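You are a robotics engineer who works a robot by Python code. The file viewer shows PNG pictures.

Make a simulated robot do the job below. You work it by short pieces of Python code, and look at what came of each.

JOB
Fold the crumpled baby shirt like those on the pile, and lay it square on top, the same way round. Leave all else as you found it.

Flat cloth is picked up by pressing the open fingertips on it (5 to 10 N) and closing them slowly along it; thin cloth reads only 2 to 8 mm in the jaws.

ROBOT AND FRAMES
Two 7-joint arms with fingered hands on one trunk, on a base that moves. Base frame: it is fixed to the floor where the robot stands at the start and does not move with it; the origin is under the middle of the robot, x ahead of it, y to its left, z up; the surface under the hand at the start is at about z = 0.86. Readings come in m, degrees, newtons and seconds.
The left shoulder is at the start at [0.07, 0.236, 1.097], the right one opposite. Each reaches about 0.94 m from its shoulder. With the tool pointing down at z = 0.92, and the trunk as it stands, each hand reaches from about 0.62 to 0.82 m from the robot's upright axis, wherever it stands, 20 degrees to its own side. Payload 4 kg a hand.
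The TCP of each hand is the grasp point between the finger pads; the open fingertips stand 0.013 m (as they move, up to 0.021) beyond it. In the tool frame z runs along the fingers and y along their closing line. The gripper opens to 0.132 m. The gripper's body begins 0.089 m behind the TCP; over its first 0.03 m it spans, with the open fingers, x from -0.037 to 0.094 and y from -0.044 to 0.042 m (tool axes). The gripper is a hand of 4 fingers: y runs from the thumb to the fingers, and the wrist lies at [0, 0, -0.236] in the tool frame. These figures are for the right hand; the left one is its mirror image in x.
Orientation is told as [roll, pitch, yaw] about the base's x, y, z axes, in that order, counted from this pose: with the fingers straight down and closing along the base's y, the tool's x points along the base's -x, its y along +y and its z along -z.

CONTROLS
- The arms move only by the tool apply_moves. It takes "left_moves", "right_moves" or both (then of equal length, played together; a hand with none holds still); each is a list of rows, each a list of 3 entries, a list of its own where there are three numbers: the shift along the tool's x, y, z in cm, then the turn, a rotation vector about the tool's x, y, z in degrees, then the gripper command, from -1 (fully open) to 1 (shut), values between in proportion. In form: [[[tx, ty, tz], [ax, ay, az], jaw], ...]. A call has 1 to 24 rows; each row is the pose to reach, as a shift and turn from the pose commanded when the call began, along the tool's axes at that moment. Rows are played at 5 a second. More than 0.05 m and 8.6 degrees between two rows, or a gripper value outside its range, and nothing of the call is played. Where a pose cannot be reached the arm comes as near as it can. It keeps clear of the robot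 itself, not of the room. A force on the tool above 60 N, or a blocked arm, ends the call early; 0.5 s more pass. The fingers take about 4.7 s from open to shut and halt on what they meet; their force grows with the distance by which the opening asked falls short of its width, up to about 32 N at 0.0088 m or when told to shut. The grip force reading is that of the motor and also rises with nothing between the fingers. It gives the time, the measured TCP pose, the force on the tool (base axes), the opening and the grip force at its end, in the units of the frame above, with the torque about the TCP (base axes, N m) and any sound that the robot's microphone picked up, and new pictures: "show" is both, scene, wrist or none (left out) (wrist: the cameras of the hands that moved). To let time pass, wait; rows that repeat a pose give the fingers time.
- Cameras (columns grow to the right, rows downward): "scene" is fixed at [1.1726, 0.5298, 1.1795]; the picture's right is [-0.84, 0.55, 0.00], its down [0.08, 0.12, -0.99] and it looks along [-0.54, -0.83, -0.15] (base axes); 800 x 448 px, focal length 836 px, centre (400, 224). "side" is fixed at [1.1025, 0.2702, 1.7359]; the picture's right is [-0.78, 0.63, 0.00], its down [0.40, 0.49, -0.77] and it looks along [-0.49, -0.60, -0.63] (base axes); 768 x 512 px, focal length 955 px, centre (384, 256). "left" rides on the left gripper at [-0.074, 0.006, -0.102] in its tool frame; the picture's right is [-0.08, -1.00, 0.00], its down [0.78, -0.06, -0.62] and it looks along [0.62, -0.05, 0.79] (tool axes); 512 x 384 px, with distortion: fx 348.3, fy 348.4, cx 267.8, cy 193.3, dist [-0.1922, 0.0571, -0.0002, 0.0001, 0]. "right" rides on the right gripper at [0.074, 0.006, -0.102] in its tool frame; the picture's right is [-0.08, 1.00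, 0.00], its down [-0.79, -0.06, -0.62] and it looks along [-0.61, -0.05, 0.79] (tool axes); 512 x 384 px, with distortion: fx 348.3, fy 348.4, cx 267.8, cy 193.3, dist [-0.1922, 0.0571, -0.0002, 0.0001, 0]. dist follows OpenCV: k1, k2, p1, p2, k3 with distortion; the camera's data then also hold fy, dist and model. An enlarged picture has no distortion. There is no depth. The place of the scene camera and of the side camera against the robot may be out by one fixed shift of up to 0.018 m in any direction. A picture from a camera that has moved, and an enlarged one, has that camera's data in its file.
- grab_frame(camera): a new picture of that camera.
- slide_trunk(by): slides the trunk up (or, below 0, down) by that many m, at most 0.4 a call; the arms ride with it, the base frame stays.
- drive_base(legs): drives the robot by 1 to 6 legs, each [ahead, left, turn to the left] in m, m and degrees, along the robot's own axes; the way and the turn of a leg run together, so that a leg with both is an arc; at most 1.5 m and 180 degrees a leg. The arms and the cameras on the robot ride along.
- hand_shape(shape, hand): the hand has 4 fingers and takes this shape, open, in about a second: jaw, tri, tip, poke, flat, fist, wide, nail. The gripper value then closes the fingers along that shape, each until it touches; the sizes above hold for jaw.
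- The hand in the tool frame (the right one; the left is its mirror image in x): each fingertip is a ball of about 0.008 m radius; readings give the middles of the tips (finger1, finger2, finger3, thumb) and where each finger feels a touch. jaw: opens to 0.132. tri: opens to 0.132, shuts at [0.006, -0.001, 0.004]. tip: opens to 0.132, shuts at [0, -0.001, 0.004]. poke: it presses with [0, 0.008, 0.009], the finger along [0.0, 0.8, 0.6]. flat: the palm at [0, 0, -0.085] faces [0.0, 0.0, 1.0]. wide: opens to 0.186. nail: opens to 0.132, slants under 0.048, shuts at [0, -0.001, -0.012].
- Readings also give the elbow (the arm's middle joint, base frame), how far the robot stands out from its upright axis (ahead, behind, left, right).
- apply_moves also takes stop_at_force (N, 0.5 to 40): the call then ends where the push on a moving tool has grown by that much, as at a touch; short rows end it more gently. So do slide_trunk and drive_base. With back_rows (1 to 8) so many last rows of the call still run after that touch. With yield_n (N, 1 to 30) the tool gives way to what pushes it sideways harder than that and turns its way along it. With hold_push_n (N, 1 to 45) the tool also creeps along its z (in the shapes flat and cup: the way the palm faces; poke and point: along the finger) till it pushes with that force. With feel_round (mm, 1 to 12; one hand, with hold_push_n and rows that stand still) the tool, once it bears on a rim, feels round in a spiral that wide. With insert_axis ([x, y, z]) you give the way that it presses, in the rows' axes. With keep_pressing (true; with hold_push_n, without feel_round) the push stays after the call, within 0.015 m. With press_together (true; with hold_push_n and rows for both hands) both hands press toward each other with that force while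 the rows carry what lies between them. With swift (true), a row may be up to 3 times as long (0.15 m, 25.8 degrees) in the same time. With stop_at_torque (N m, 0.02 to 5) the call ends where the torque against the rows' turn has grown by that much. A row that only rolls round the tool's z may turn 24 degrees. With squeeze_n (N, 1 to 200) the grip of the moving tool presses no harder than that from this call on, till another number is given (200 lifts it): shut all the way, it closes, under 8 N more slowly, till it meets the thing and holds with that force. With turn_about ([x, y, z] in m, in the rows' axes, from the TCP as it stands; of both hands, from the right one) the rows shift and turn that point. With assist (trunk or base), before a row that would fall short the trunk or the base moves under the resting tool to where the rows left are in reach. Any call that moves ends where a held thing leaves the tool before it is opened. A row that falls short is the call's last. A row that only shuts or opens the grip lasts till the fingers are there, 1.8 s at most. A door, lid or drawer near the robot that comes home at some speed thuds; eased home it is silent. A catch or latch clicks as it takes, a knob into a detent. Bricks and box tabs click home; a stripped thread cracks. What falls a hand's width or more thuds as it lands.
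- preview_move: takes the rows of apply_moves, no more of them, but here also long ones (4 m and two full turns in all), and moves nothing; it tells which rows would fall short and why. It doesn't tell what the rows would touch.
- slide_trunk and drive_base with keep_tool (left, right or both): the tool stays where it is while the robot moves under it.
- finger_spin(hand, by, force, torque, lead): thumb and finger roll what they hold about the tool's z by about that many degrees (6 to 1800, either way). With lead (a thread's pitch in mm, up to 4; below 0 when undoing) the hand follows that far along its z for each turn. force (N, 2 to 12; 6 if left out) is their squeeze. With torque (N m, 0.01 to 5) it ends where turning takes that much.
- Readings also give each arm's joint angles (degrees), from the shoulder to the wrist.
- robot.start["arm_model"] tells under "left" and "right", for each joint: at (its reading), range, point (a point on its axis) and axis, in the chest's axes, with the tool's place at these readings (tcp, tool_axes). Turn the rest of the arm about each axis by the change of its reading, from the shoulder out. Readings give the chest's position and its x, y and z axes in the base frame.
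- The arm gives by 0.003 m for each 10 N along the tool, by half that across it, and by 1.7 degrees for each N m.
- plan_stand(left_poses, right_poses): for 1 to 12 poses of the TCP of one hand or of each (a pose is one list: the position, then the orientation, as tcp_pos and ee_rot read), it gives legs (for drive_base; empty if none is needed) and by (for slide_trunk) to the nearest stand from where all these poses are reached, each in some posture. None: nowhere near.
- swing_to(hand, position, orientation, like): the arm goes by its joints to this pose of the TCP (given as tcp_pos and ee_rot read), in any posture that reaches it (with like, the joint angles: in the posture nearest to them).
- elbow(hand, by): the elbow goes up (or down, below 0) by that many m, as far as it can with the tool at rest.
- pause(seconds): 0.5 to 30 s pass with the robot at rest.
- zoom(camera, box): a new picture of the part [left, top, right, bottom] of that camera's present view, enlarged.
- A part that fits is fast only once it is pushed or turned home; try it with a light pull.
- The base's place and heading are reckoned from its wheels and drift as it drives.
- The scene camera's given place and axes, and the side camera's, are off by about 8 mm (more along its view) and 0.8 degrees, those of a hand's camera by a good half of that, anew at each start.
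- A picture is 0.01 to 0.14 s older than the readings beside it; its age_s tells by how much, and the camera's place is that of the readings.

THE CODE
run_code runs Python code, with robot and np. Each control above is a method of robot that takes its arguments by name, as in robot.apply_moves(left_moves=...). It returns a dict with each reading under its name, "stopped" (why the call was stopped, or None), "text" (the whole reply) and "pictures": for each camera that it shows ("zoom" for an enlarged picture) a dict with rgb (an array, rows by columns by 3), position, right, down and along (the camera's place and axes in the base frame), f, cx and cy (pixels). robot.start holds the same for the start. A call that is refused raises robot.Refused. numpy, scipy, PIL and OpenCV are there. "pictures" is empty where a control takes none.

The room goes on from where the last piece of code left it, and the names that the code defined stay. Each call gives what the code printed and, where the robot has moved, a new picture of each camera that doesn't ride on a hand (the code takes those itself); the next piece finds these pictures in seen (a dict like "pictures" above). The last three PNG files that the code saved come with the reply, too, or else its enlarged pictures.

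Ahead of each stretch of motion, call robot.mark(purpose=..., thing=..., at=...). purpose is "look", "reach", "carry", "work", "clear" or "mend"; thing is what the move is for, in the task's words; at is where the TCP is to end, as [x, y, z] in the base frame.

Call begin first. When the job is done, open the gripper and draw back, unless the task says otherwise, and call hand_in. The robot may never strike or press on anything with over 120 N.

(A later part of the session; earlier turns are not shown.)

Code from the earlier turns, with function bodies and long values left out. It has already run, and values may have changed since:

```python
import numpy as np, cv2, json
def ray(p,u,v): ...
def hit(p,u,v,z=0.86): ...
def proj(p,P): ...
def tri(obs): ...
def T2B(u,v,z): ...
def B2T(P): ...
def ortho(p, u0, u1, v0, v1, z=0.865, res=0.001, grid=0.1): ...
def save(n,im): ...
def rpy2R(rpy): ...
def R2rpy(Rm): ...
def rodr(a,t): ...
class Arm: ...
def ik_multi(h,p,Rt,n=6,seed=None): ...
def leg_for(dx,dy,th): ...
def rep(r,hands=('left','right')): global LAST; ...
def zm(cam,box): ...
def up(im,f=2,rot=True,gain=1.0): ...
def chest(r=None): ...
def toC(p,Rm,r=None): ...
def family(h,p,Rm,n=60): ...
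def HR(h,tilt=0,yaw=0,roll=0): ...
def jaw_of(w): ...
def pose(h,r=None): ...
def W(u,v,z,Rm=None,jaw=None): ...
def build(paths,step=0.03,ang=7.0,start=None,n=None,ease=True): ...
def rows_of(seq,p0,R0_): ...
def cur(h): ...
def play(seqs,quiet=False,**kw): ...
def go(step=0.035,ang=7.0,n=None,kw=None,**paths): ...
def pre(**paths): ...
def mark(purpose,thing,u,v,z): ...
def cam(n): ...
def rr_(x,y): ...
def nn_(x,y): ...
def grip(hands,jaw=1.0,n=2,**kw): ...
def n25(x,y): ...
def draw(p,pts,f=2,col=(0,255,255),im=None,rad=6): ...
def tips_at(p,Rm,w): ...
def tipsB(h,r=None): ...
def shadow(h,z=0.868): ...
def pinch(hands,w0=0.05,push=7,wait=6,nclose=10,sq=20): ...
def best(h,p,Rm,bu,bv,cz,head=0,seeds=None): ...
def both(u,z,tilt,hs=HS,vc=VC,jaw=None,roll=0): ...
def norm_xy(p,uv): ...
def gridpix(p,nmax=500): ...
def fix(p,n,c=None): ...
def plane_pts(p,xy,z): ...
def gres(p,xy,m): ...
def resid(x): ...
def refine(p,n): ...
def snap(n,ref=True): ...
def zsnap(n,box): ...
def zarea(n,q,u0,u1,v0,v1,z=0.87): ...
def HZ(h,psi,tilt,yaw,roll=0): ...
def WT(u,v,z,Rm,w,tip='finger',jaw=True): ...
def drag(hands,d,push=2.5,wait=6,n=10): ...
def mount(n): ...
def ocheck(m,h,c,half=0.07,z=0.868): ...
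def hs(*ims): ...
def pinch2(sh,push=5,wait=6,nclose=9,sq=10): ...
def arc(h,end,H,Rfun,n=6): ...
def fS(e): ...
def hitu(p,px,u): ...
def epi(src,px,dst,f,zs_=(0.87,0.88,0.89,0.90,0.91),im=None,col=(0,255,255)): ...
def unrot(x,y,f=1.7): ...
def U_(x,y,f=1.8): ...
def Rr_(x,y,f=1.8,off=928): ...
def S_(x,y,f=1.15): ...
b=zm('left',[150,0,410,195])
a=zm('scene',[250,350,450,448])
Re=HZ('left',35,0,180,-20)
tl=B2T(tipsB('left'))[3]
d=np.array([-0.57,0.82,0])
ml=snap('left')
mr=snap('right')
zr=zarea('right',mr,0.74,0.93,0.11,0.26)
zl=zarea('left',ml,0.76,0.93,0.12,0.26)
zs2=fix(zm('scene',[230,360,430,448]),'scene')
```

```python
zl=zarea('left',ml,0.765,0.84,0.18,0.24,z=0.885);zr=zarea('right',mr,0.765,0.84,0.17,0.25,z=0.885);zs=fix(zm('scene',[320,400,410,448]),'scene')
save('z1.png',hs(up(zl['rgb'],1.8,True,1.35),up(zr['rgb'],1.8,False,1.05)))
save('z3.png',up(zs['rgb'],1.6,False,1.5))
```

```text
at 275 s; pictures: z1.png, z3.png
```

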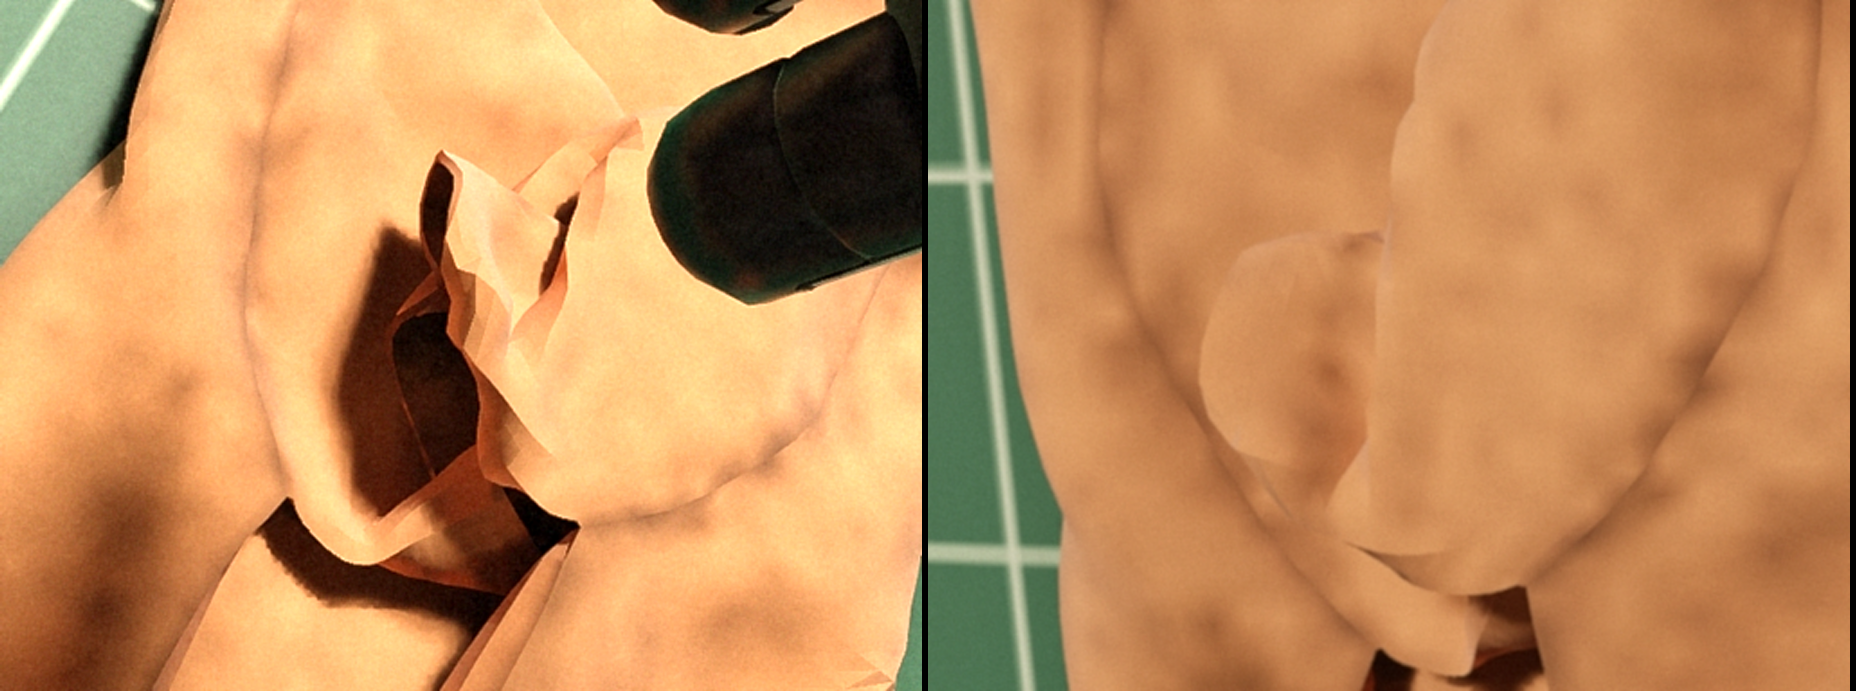

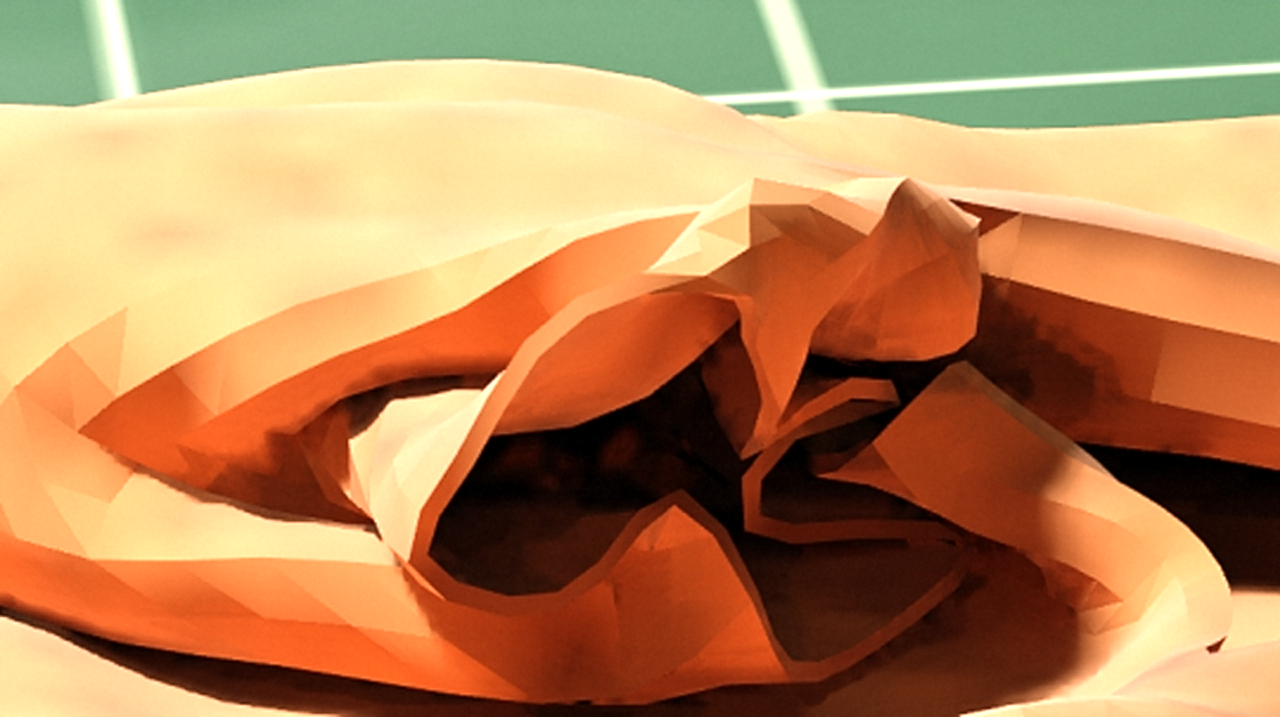

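```python
F={'loop tip':[(zl,*U_(442,153)),(zs,*S_(420,562,1.6)),(zr,*Rr_(1240,255))],
 'top corner':[(zl,*U_(392,338)),(zs,*S_(790,668,1.6))],
 'inner peak':[(zl,*U_(400,312)),(zs,*S_(678,498,1.6))],
 'loop root':[(zl,*U_(565,215)),(zs,*S_(345,420,1.6)),(zr,*Rr_(1385,238))],
 'arch':[(zl,*U_(462,345)),(zs,*S_(745,297,1.6)),(zr,*Rr_(1232,448))],
 'dent end':[(zl,*U_(606,160)),(zs,*S_(82,432,1.6))],
 'armpit':[(zl,*U_(580,525)),(zr,*Rr_(1527,586))],
 'lsl corner':[(zl,*U_(478,445)),(zs,*S_(963,362,1.6))]}
for k,o in F.items():
    X,e=tri(o);print(k,B2T(X),np.round(e,4))
for x,y in [(100,630),(300,670),(550,700)]: print([np.round(B2T(hit(zs,x/1.6,y/1.6,z)),3).tolist() for z in (0.875,0.88)])
```

```text
loop tip [0.8186 0.2244 0.8892] [0.0015 0.0012 0.0011]
top corner [0.7954 0.217  0.8764] [0.0011 0.0011]
inner peak [0.7992 0.2184 0.8864] [0.0027 0.0027]
loop root [0.8196 0.2043 0.8902] [0.0011 0.0011 0.0012]
arch [0.7949 0.2176 0.9014] [0.0051 0.0025 0.0039]
dent end [0.8351 0.198  0.8867] [0.001 0.001]
armpit [0.7792 0.1898 0.8949] [0.0005 0.0005]
lsl corner [0.7823 0.2054 0.8908] [0.0014 0.0014]
[[0.835, 0.2, 0.875], [0.837, 0.212, 0.88]]
[[0.824, 0.209, 0.875], [0.825, 0.221, 0.88]]
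[[0.809, 0.217, 0.875], [0.811, 0.228, 0.88]]
at 275 s; pictures: none, as the robot has not moved
```

```python
RS2=HR('left',0,170,0)
wl=[W(0.80,0.228,0.94,HR('left',-3,180,-6),jaw_of(0.03)),WT(0.812,0.236,0.905,RS2,0.022,'thumb'),WT(0.812,0.2345,0.885,RS2,0.022,'thumb')]
pre(left=wl+[W(0.833,0.245,0.9,HZ('left',-35,0,180,-15))])
mark('reach','baby shirt right sleeve',*B2T(wl[-1][0]))
r=go(left=wl,step=0.012,ang=5)
m0=mount('left');a0=zm('scene',[300,385,420,448])
w2=[WT(0.8115,0.231,0.885,RS2,0.0,'thumb')]
mark('work','baby shirt right sleeve',*B2T(w2[-1][0]))
r=go(left=w2,n=7);r=grip(['left'],1.0,1)
ml=mount('left');a=zm('scene',[300,385,420,448])
save('z1.png',hs(up(m0['rgb'],1.7,True,1.2),up(ml['rgb'],1.7,True,1.2)))
save('z3.png',hs(up(a0['rgb'],1.15,False,1.4),up(a['rgb'],1.15,False,1.4)))
```

```text
preview: every row is in reach
left fingertips at the last pose, as now bent (base frame): [[0.823, -0.056, 0.904], [0.836, -0.075, 0.904], [0.85, -0.094, 0.904], [0.896, -0.033, 0.886]]
t 277.5 stopped None base [0.2674, 0.0607, -20.6] chest z 1.3264
  left uvz [0.8079 0.2149 0.8872] rpyT [ -0.1   0.  170.2] F [0.3, -0.2, 0.8] open 0.0219 gf 6.4 q [  96.   10. -124.   79.  -58.   11.   61.]
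  >> ["left joints allow a turn about the tool's z of: [240.0, -120.0]"]
t 279.8 stopped None base [0.2674, 0.0607, -20.6] chest z 1.3264
  left uvz [0.8106 0.2224 0.8883] rpyT [ -0.1  -0.1 169.7] F [0.0, -0.1, 0.0] open 0.0057 gf 9.7 q [  96.   11. -125.   79.  -58.   12.   60.]
  >> ["left joints allow a turn about the tool's z of: [240.0, -120.0]"]
t 280.5 stopped None base [0.2674, 0.0607, -20.6] chest z 1.3264
  left uvz [0.8106 0.2222 0.8883] rpyT [ -0.1  -0.1 169.7] F [0.0, 0.0, 0.1] open 0.0027 gf 10.3 q [  96.   11. -125.   79.  -58.   12.   60.]
at 280 s; pictures: scene, side, z1.png, z3.png
```

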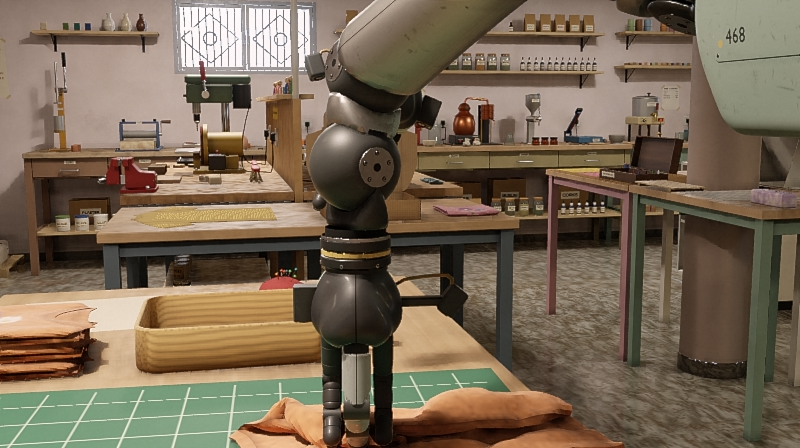

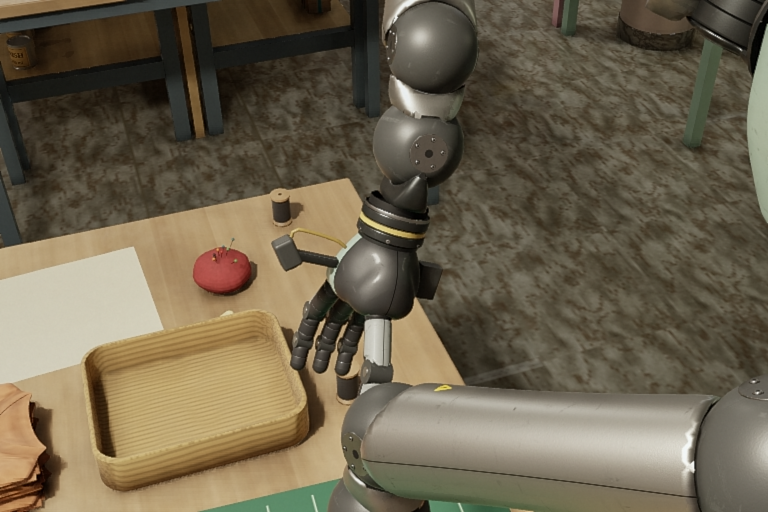

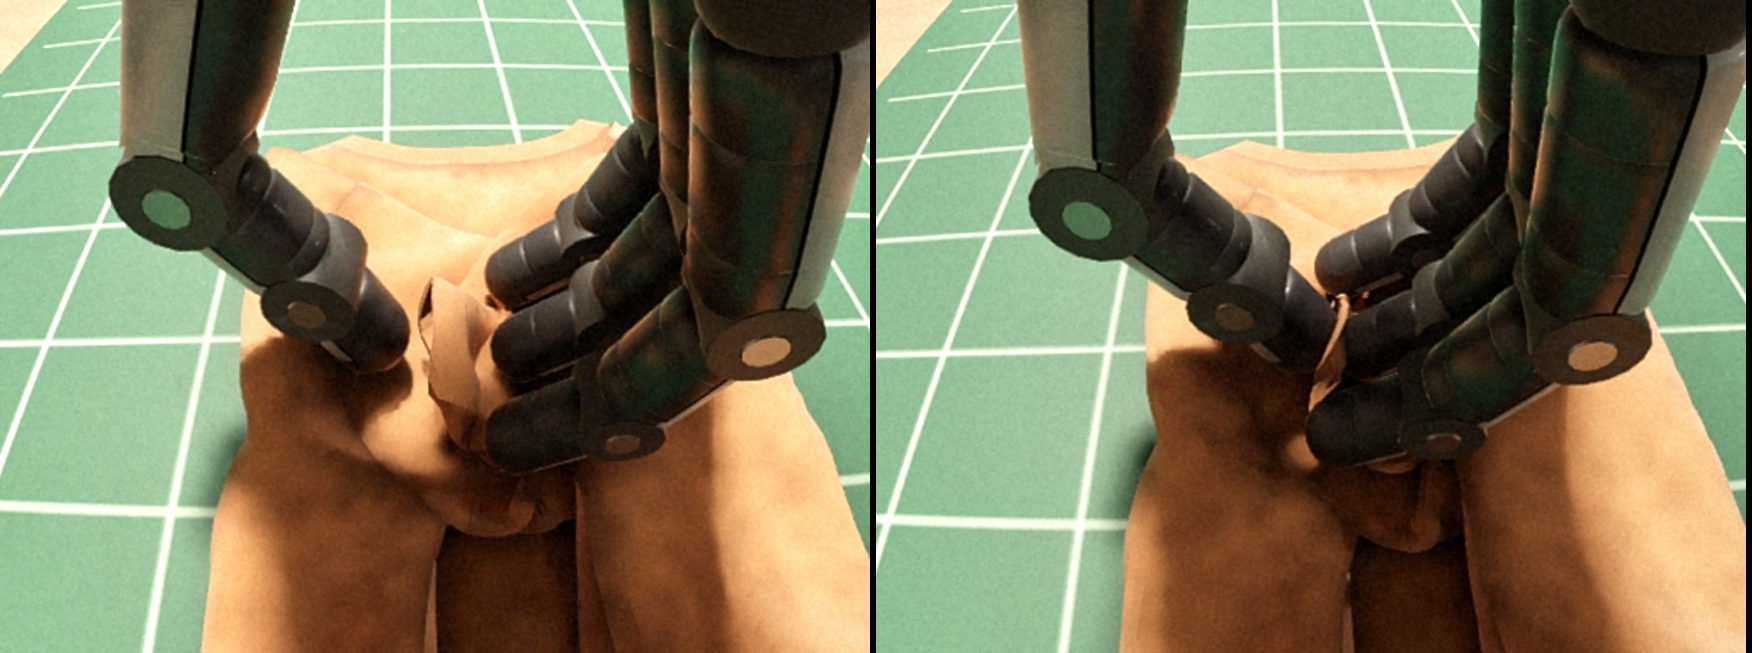

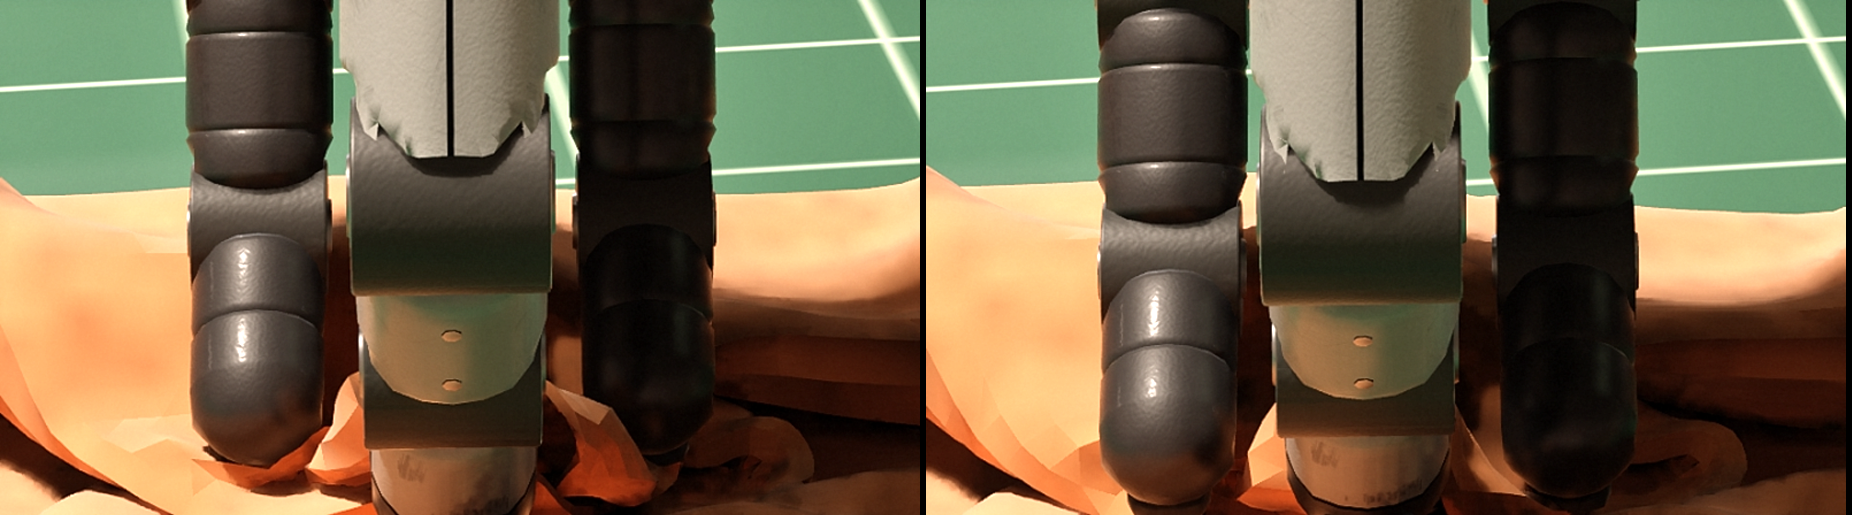

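```python
mark('work','baby shirt right sleeve',0.826,0.218,0.932)
r=go(left=[W(0.812,0.22,0.905,HZ('left',-12,0,180,-5)),W(0.826,0.218,0.932,HZ('left',-20,0,180,-15))],step=0.008,ang=4)
ml=mount('left');mr=snap('right');zr=zarea('right',mr,0.74,0.93,0.11,0.26)
save('z1.png',hs(up(ml['rgb'],1.7,True,1.2),up(zr['rgb'],1.7,False,1.05)))
a=zm('scene',[250,350,450,448]);save('z3.png',up(a['rgb'],1.6,False,1.3))
```

```text
t 282.2 stopped None base [0.2674, 0.0607, -20.6] chest z 1.3264
  left uvz [0.8259 0.2184 0.932 ] rpyT [ 14.9  -0.1 160.1] F [-0.1, 0.0, 0.2] open 0.0 gf 10.4 q [  98.   19. -122.   78.  -52.   24.   44.]
  >> ["left joints allow a turn about the tool's z of: [230.0, -140.0]"]
at 282 s; pictures: scene, side, z1.png, z3.png
```

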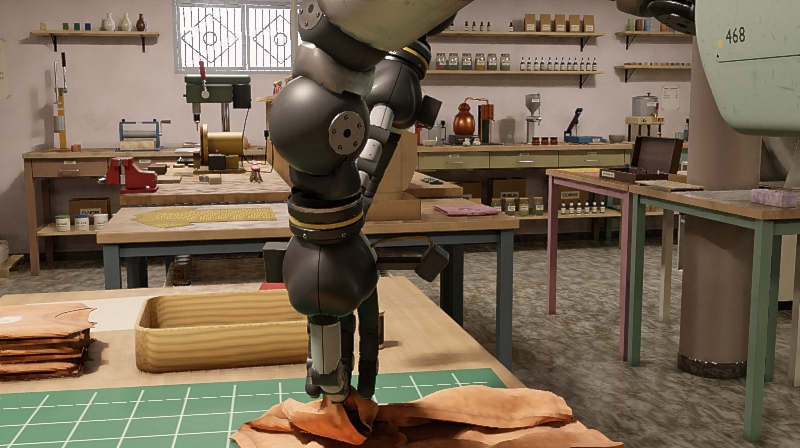

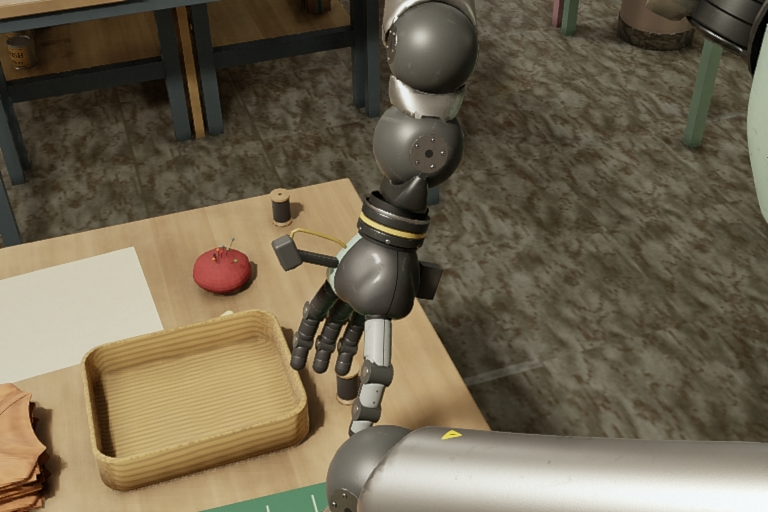

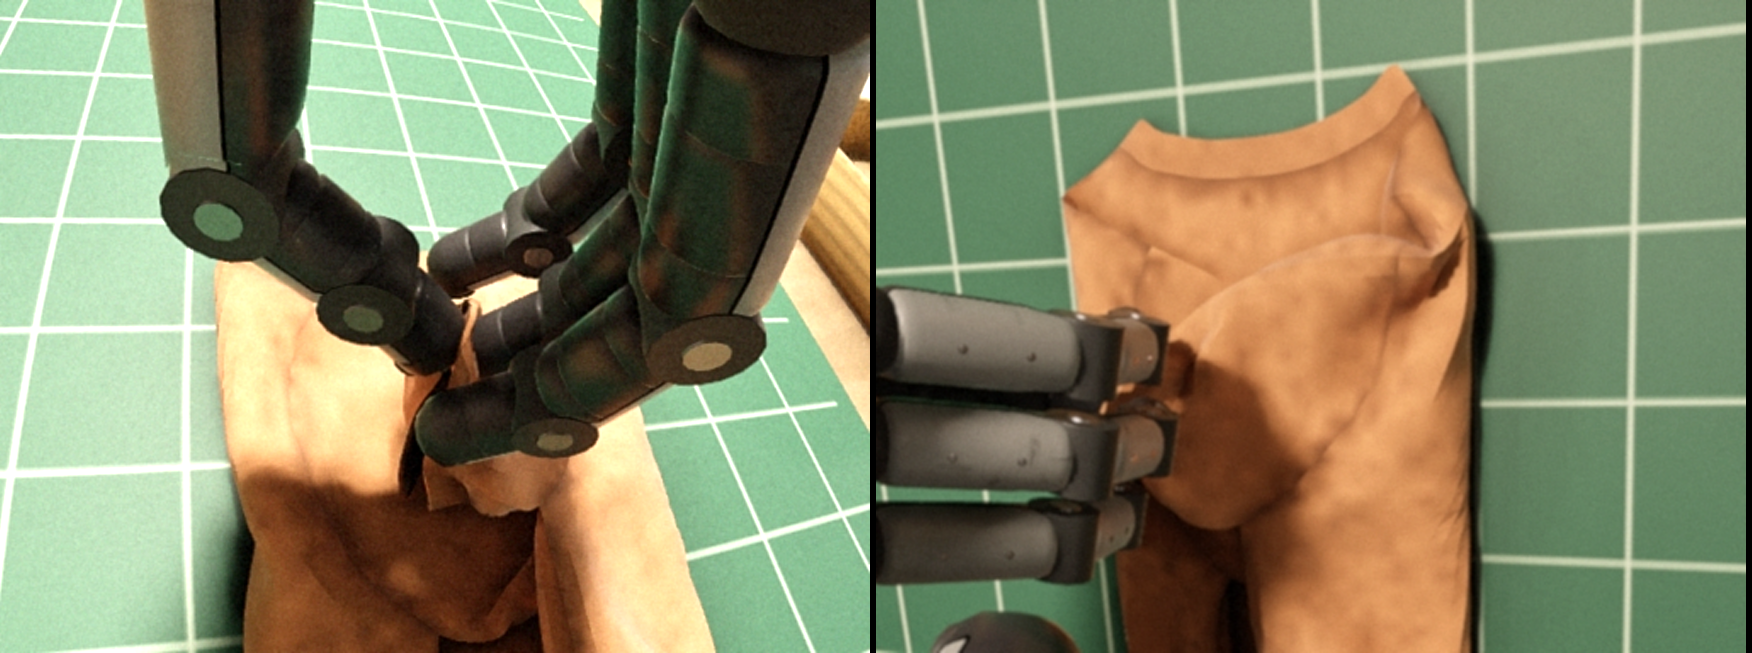

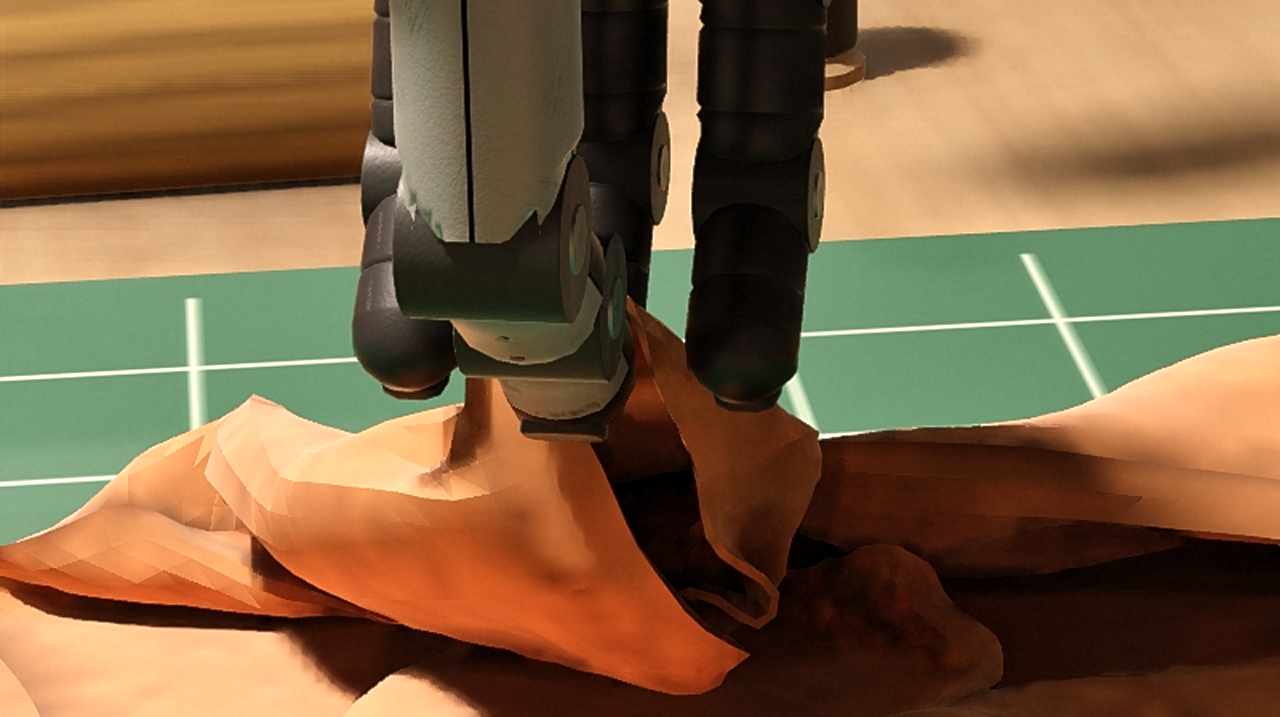

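```python
Re=HZ('left',-38,0,180,-24)
wl=[W(0.832,0.232,0.922,HZ('left',-30,0,180,-22)),W(0.835,0.243,0.907,Re),W(0.835,0.246,0.896,Re)]
pre(left=wl)
mark('work','baby shirt right sleeve',0.835,0.246,0.896)
r=go(left=wl,step=0.006,ang=4)
m0=mount('left');a0=zm('scene',[250,350,450,448])
tl=B2T(tipsB('left'))[3];d=np.array([0.61,0.79,0])
mark('clear','baby shirt right sleeve',0.80,0.29,1.0)
r=go(left=[WT(*(tl+d*0.012+[0,0,0.001]),Re,0.02,'thumb'),WT(*(tl+d*0.022+[0,0,0.003]),Re,0.028,'thumb')],n=7)
r=go(left=[W(0.835,0.26,0.95,HZ('left',-30,0,180,-18),jaw_of(0.04)),W(0.76,0.30,1.01,HZ('left',-10,-8,180,-16),jaw_of(0.08))],step=0.02,ang=5)
ml=snap('left');mr=snap('right');zr=zarea('right',mr,0.74,0.93,0.11,0.26);zl=zarea('left',ml,0.76,0.93,0.12,0.26)
save('z1.png',hs(up(zl['rgb'],1.8,True,1.1),up(zr['rgb'],1.8,False,1.05)))
zs2=fix(zm('scene',[230,360,430,448]),'scene');save('z3.png',hs(up(a0['rgb'],1.15,False,1.3),up(zs2['rgb'],1.15,False,1.3)))
save('o1.png',hs(ortho(ml,0.55,0.95,0.06,0.34,z=0.878,res=0.0005,grid=0.02),ortho(mr,0.55,0.95,0.06,0.34,z=0.876,res=0.0005,grid=0.02)))
```

```text
preview: every row is in reach
left fingertips at the last pose, as now bent (base frame): [[0.853, -0.037, 0.894], [0.858, -0.061, 0.895], [0.879, -0.075, 0.895], [0.871, -0.053, 0.892]]
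t 285.0 stopped None base [0.2674, 0.0607, -20.6] chest z 1.3264
  left uvz [0.835  0.2457 0.8955] rpyT [ 24.    0.1 142.3] F [-0.4, 0.1, 0.1] open 0.0 gf 9.6 q [  93.   15. -130.   61.  -47.   44.   19.]
  >> ["left joints allow a turn about the tool's z of: [200.0, -180.0]"]
t 286.9 stopped None base [0.2674, 0.0607, -20.6] chest z 1.3264
  left uvz [0.8389 0.2497 0.9077] rpyT [ 24.    0.1 141.7] F [-0.4, 0.2, 0.3] open 0.027 gf 0.0 q [  94.   15. -131.   60.  -48.   45.   18.]
  >> ["left joints allow a turn about the tool's z of: [200.0, -180.0]"]
t 289.1 stopped None base [0.2674, 0.0607, -20.6] chest z 1.3266
  left uvz [0.7599 0.3003 1.0097] rpyT [ 16.2  -7.8 167.7] F [-0.1, 0.2, 0.1] open 0.0699 gf 0.1 q [ 107.   35. -118.   95.  -63.   28.   50.]
  >> ["left joints allow a turn about the tool's z of: [230.0, -130.0]"]
at 289 s; pictures: scene, side, z1.png, z3.png, o1.png
```

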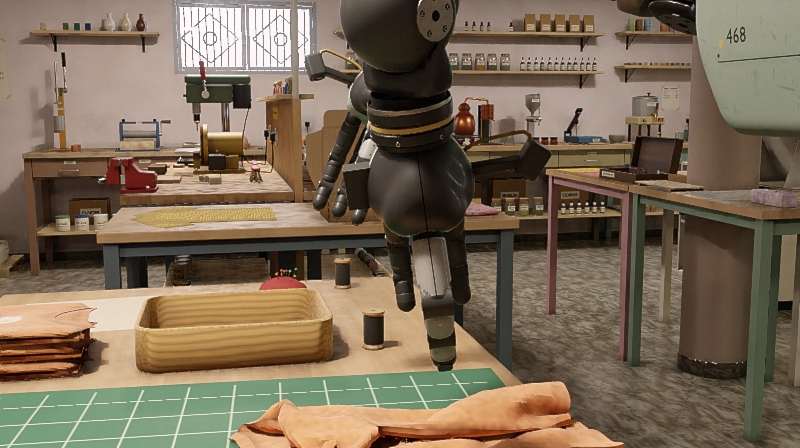

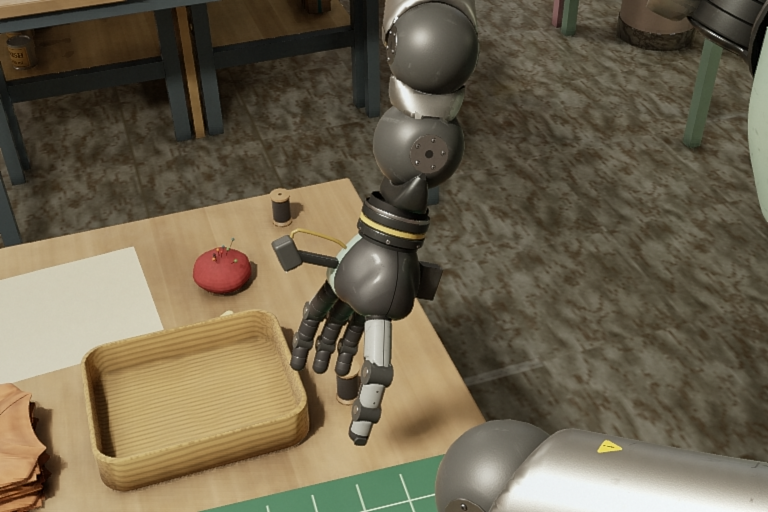

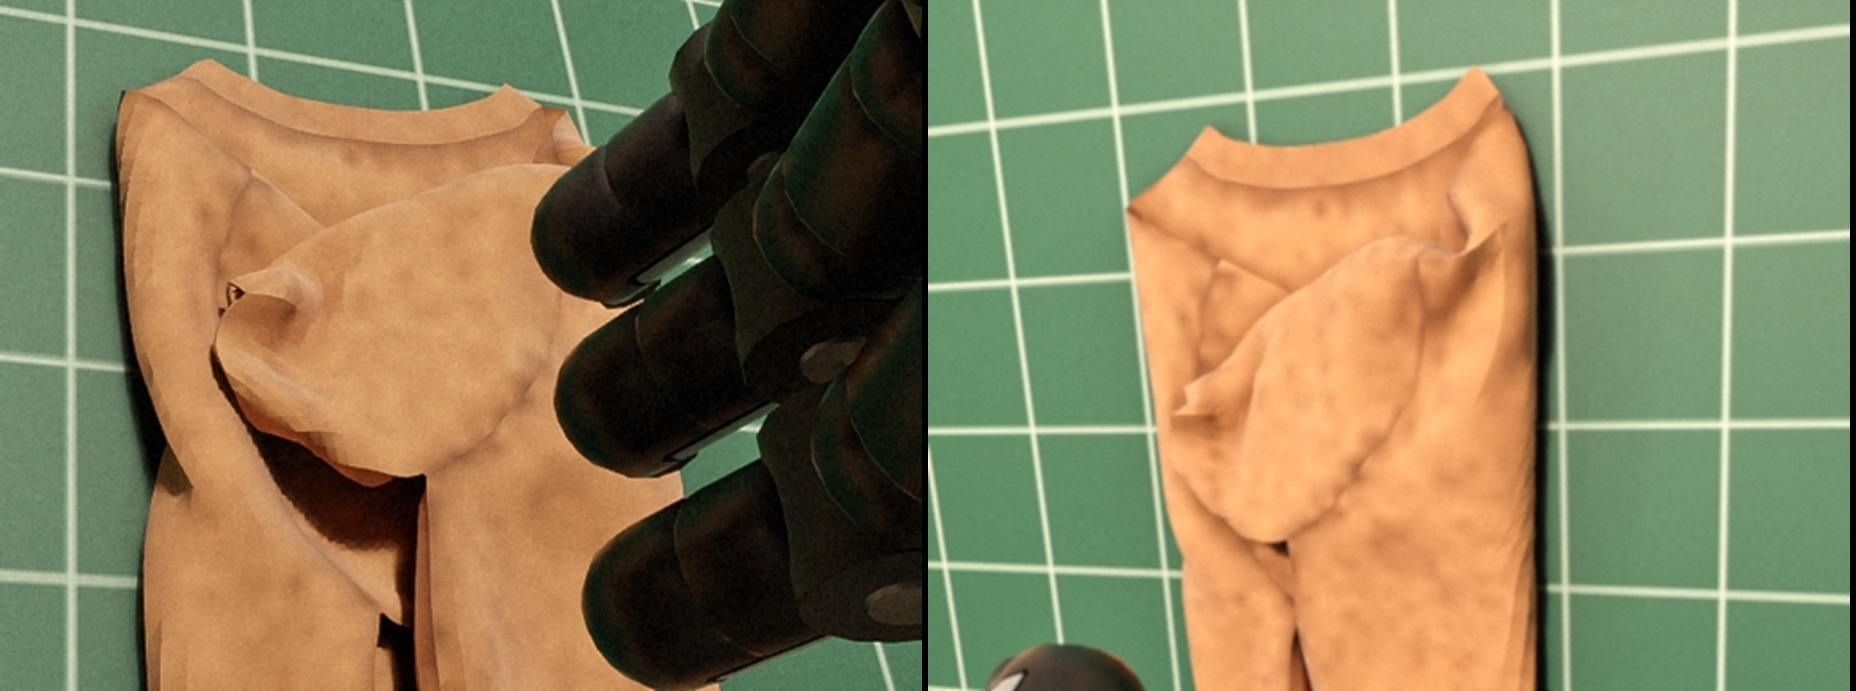

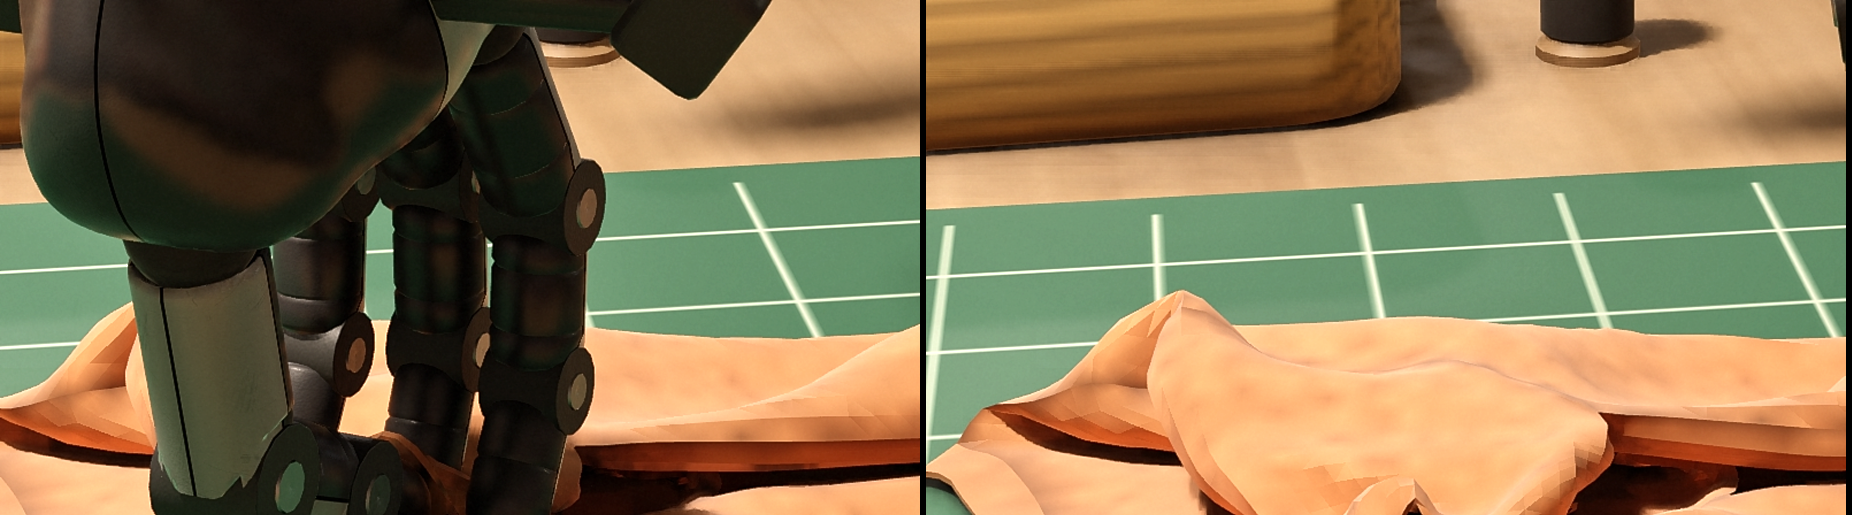

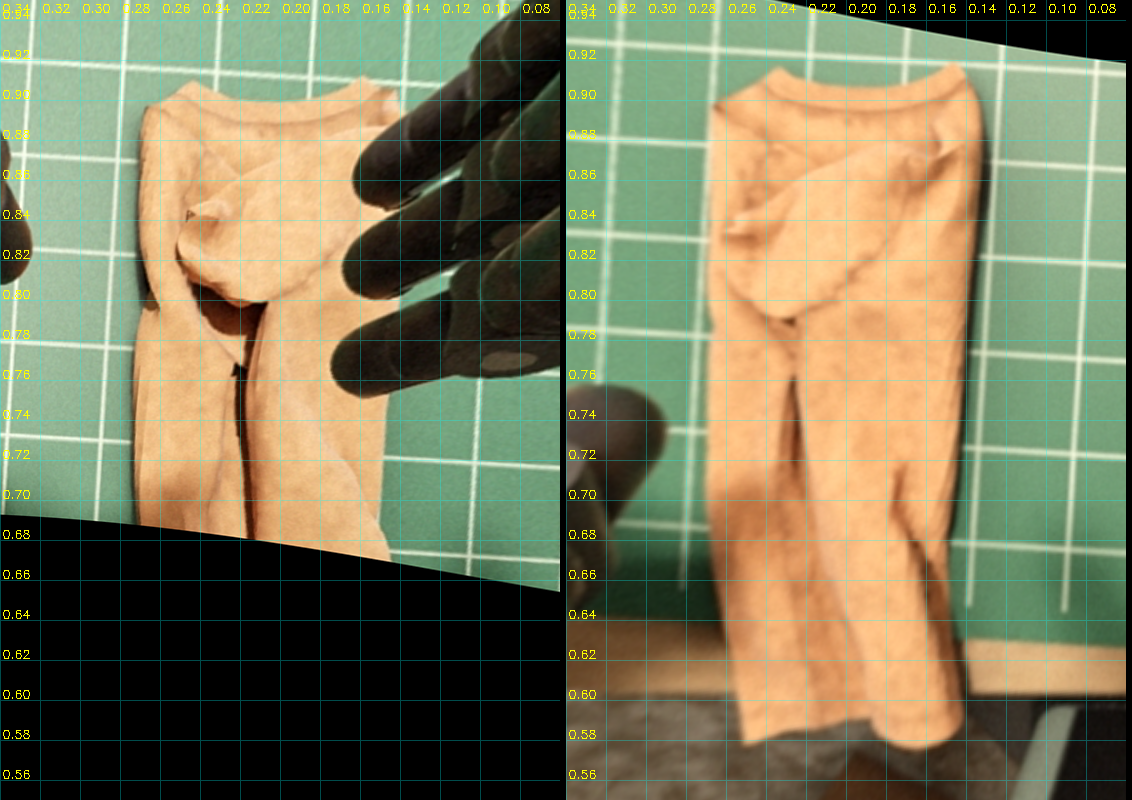

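```python
RF=HR('right',0,-90,0)
wr=[W(0.76,0.11,1.02,HR('right',10,-45,8),-1.0),W(0.725,0.18,0.945,HR('right',0,-88,0),-1.0)]
wl=[W(0.72,0.35,1.03,HR('left',-8,172,-22),jaw_of(0.08)),W(0.66,0.39,1.03,HR('left',-8,180,-30),jaw_of(0.08))]
pre(left=wl+wl[-1:]*2,right=wr+[W(0.722,0.18,0.884,RF),W(0.722,0.14,0.884,RF)])
mark('mend','baby shirt right side',0.725,0.18,0.945)
r=go(left=wl,right=wr,step=0.02,ang=7)
ml=snap('left');mr=mount('right')
save('z1.png',hs(up(ml['rgb'],1.7,True,1.1),up(mr['rgb'],1.7,False,1.05)))
zs=fix(zm('scene',[300,320,620,448]),'scene');save('z3.png',up(zs['rgb'],1.7,False,1.2))
print(B2T(tipsB('right')))
im=ortho(mr,0.56,0.88,0.08,0.28,z=0.885,res=0.0004,grid=0.02)
for t in B2T(tipsB('right')): cv2.circle(im,(int((0.28-t[1])/0.0004),int((0.88-t[0])/0.0004)),20,(0,255,255),2)
save('o1.png',im)
```

```text
preview: every row is in reach
left fingertips at the last pose, as now bent (base frame): [[0.717, 0.11, 1.051], [0.738, 0.102, 1.049], [0.759, 0.092, 1.046], [0.766, 0.178, 1.003]]
right fingertips at the last pose, as now bent (base frame): [[0.659, -0.114, 0.878], [0.667, -0.092, 0.878], [0.675, -0.071, 0.879], [0.787, -0.136, 0.881]]
t 292.6 stopped None base [0.2674, 0.0607, -20.6] chest z 1.3258
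  left uvz [0.6591 0.3906 1.03  ] rpyT [ 30.3  -6.7 175.9] F [-0.2, 0.1, 0.6] open 0.0786 gf 0.1 q [ 111.   69. -119.  116.  -61.   28.   49.]
  right uvz [0.7247 0.1808 0.9448] rpyT [ 0.2  0.  92.1] F [-0.1, 0.1, -0.5] open 0.132 gf 0.1 q [  96.    3. -111.   89.  -70.    7.   -6.]
  >> ["left joints allow a turn about the tool's z of: [220.0, -120.0]", "right joints allow a turn about the tool's z of: [180.0, -190.0]"]
[[0.6515 0.1549 0.9405]
 [0.6504 0.1774 0.9398]
 [0.6503 0.2016 0.9401]
 [0.8008 0.1832 0.941 ]]
at 293 s; pictures: scene, side, z1.png, z3.png, o1.png
```

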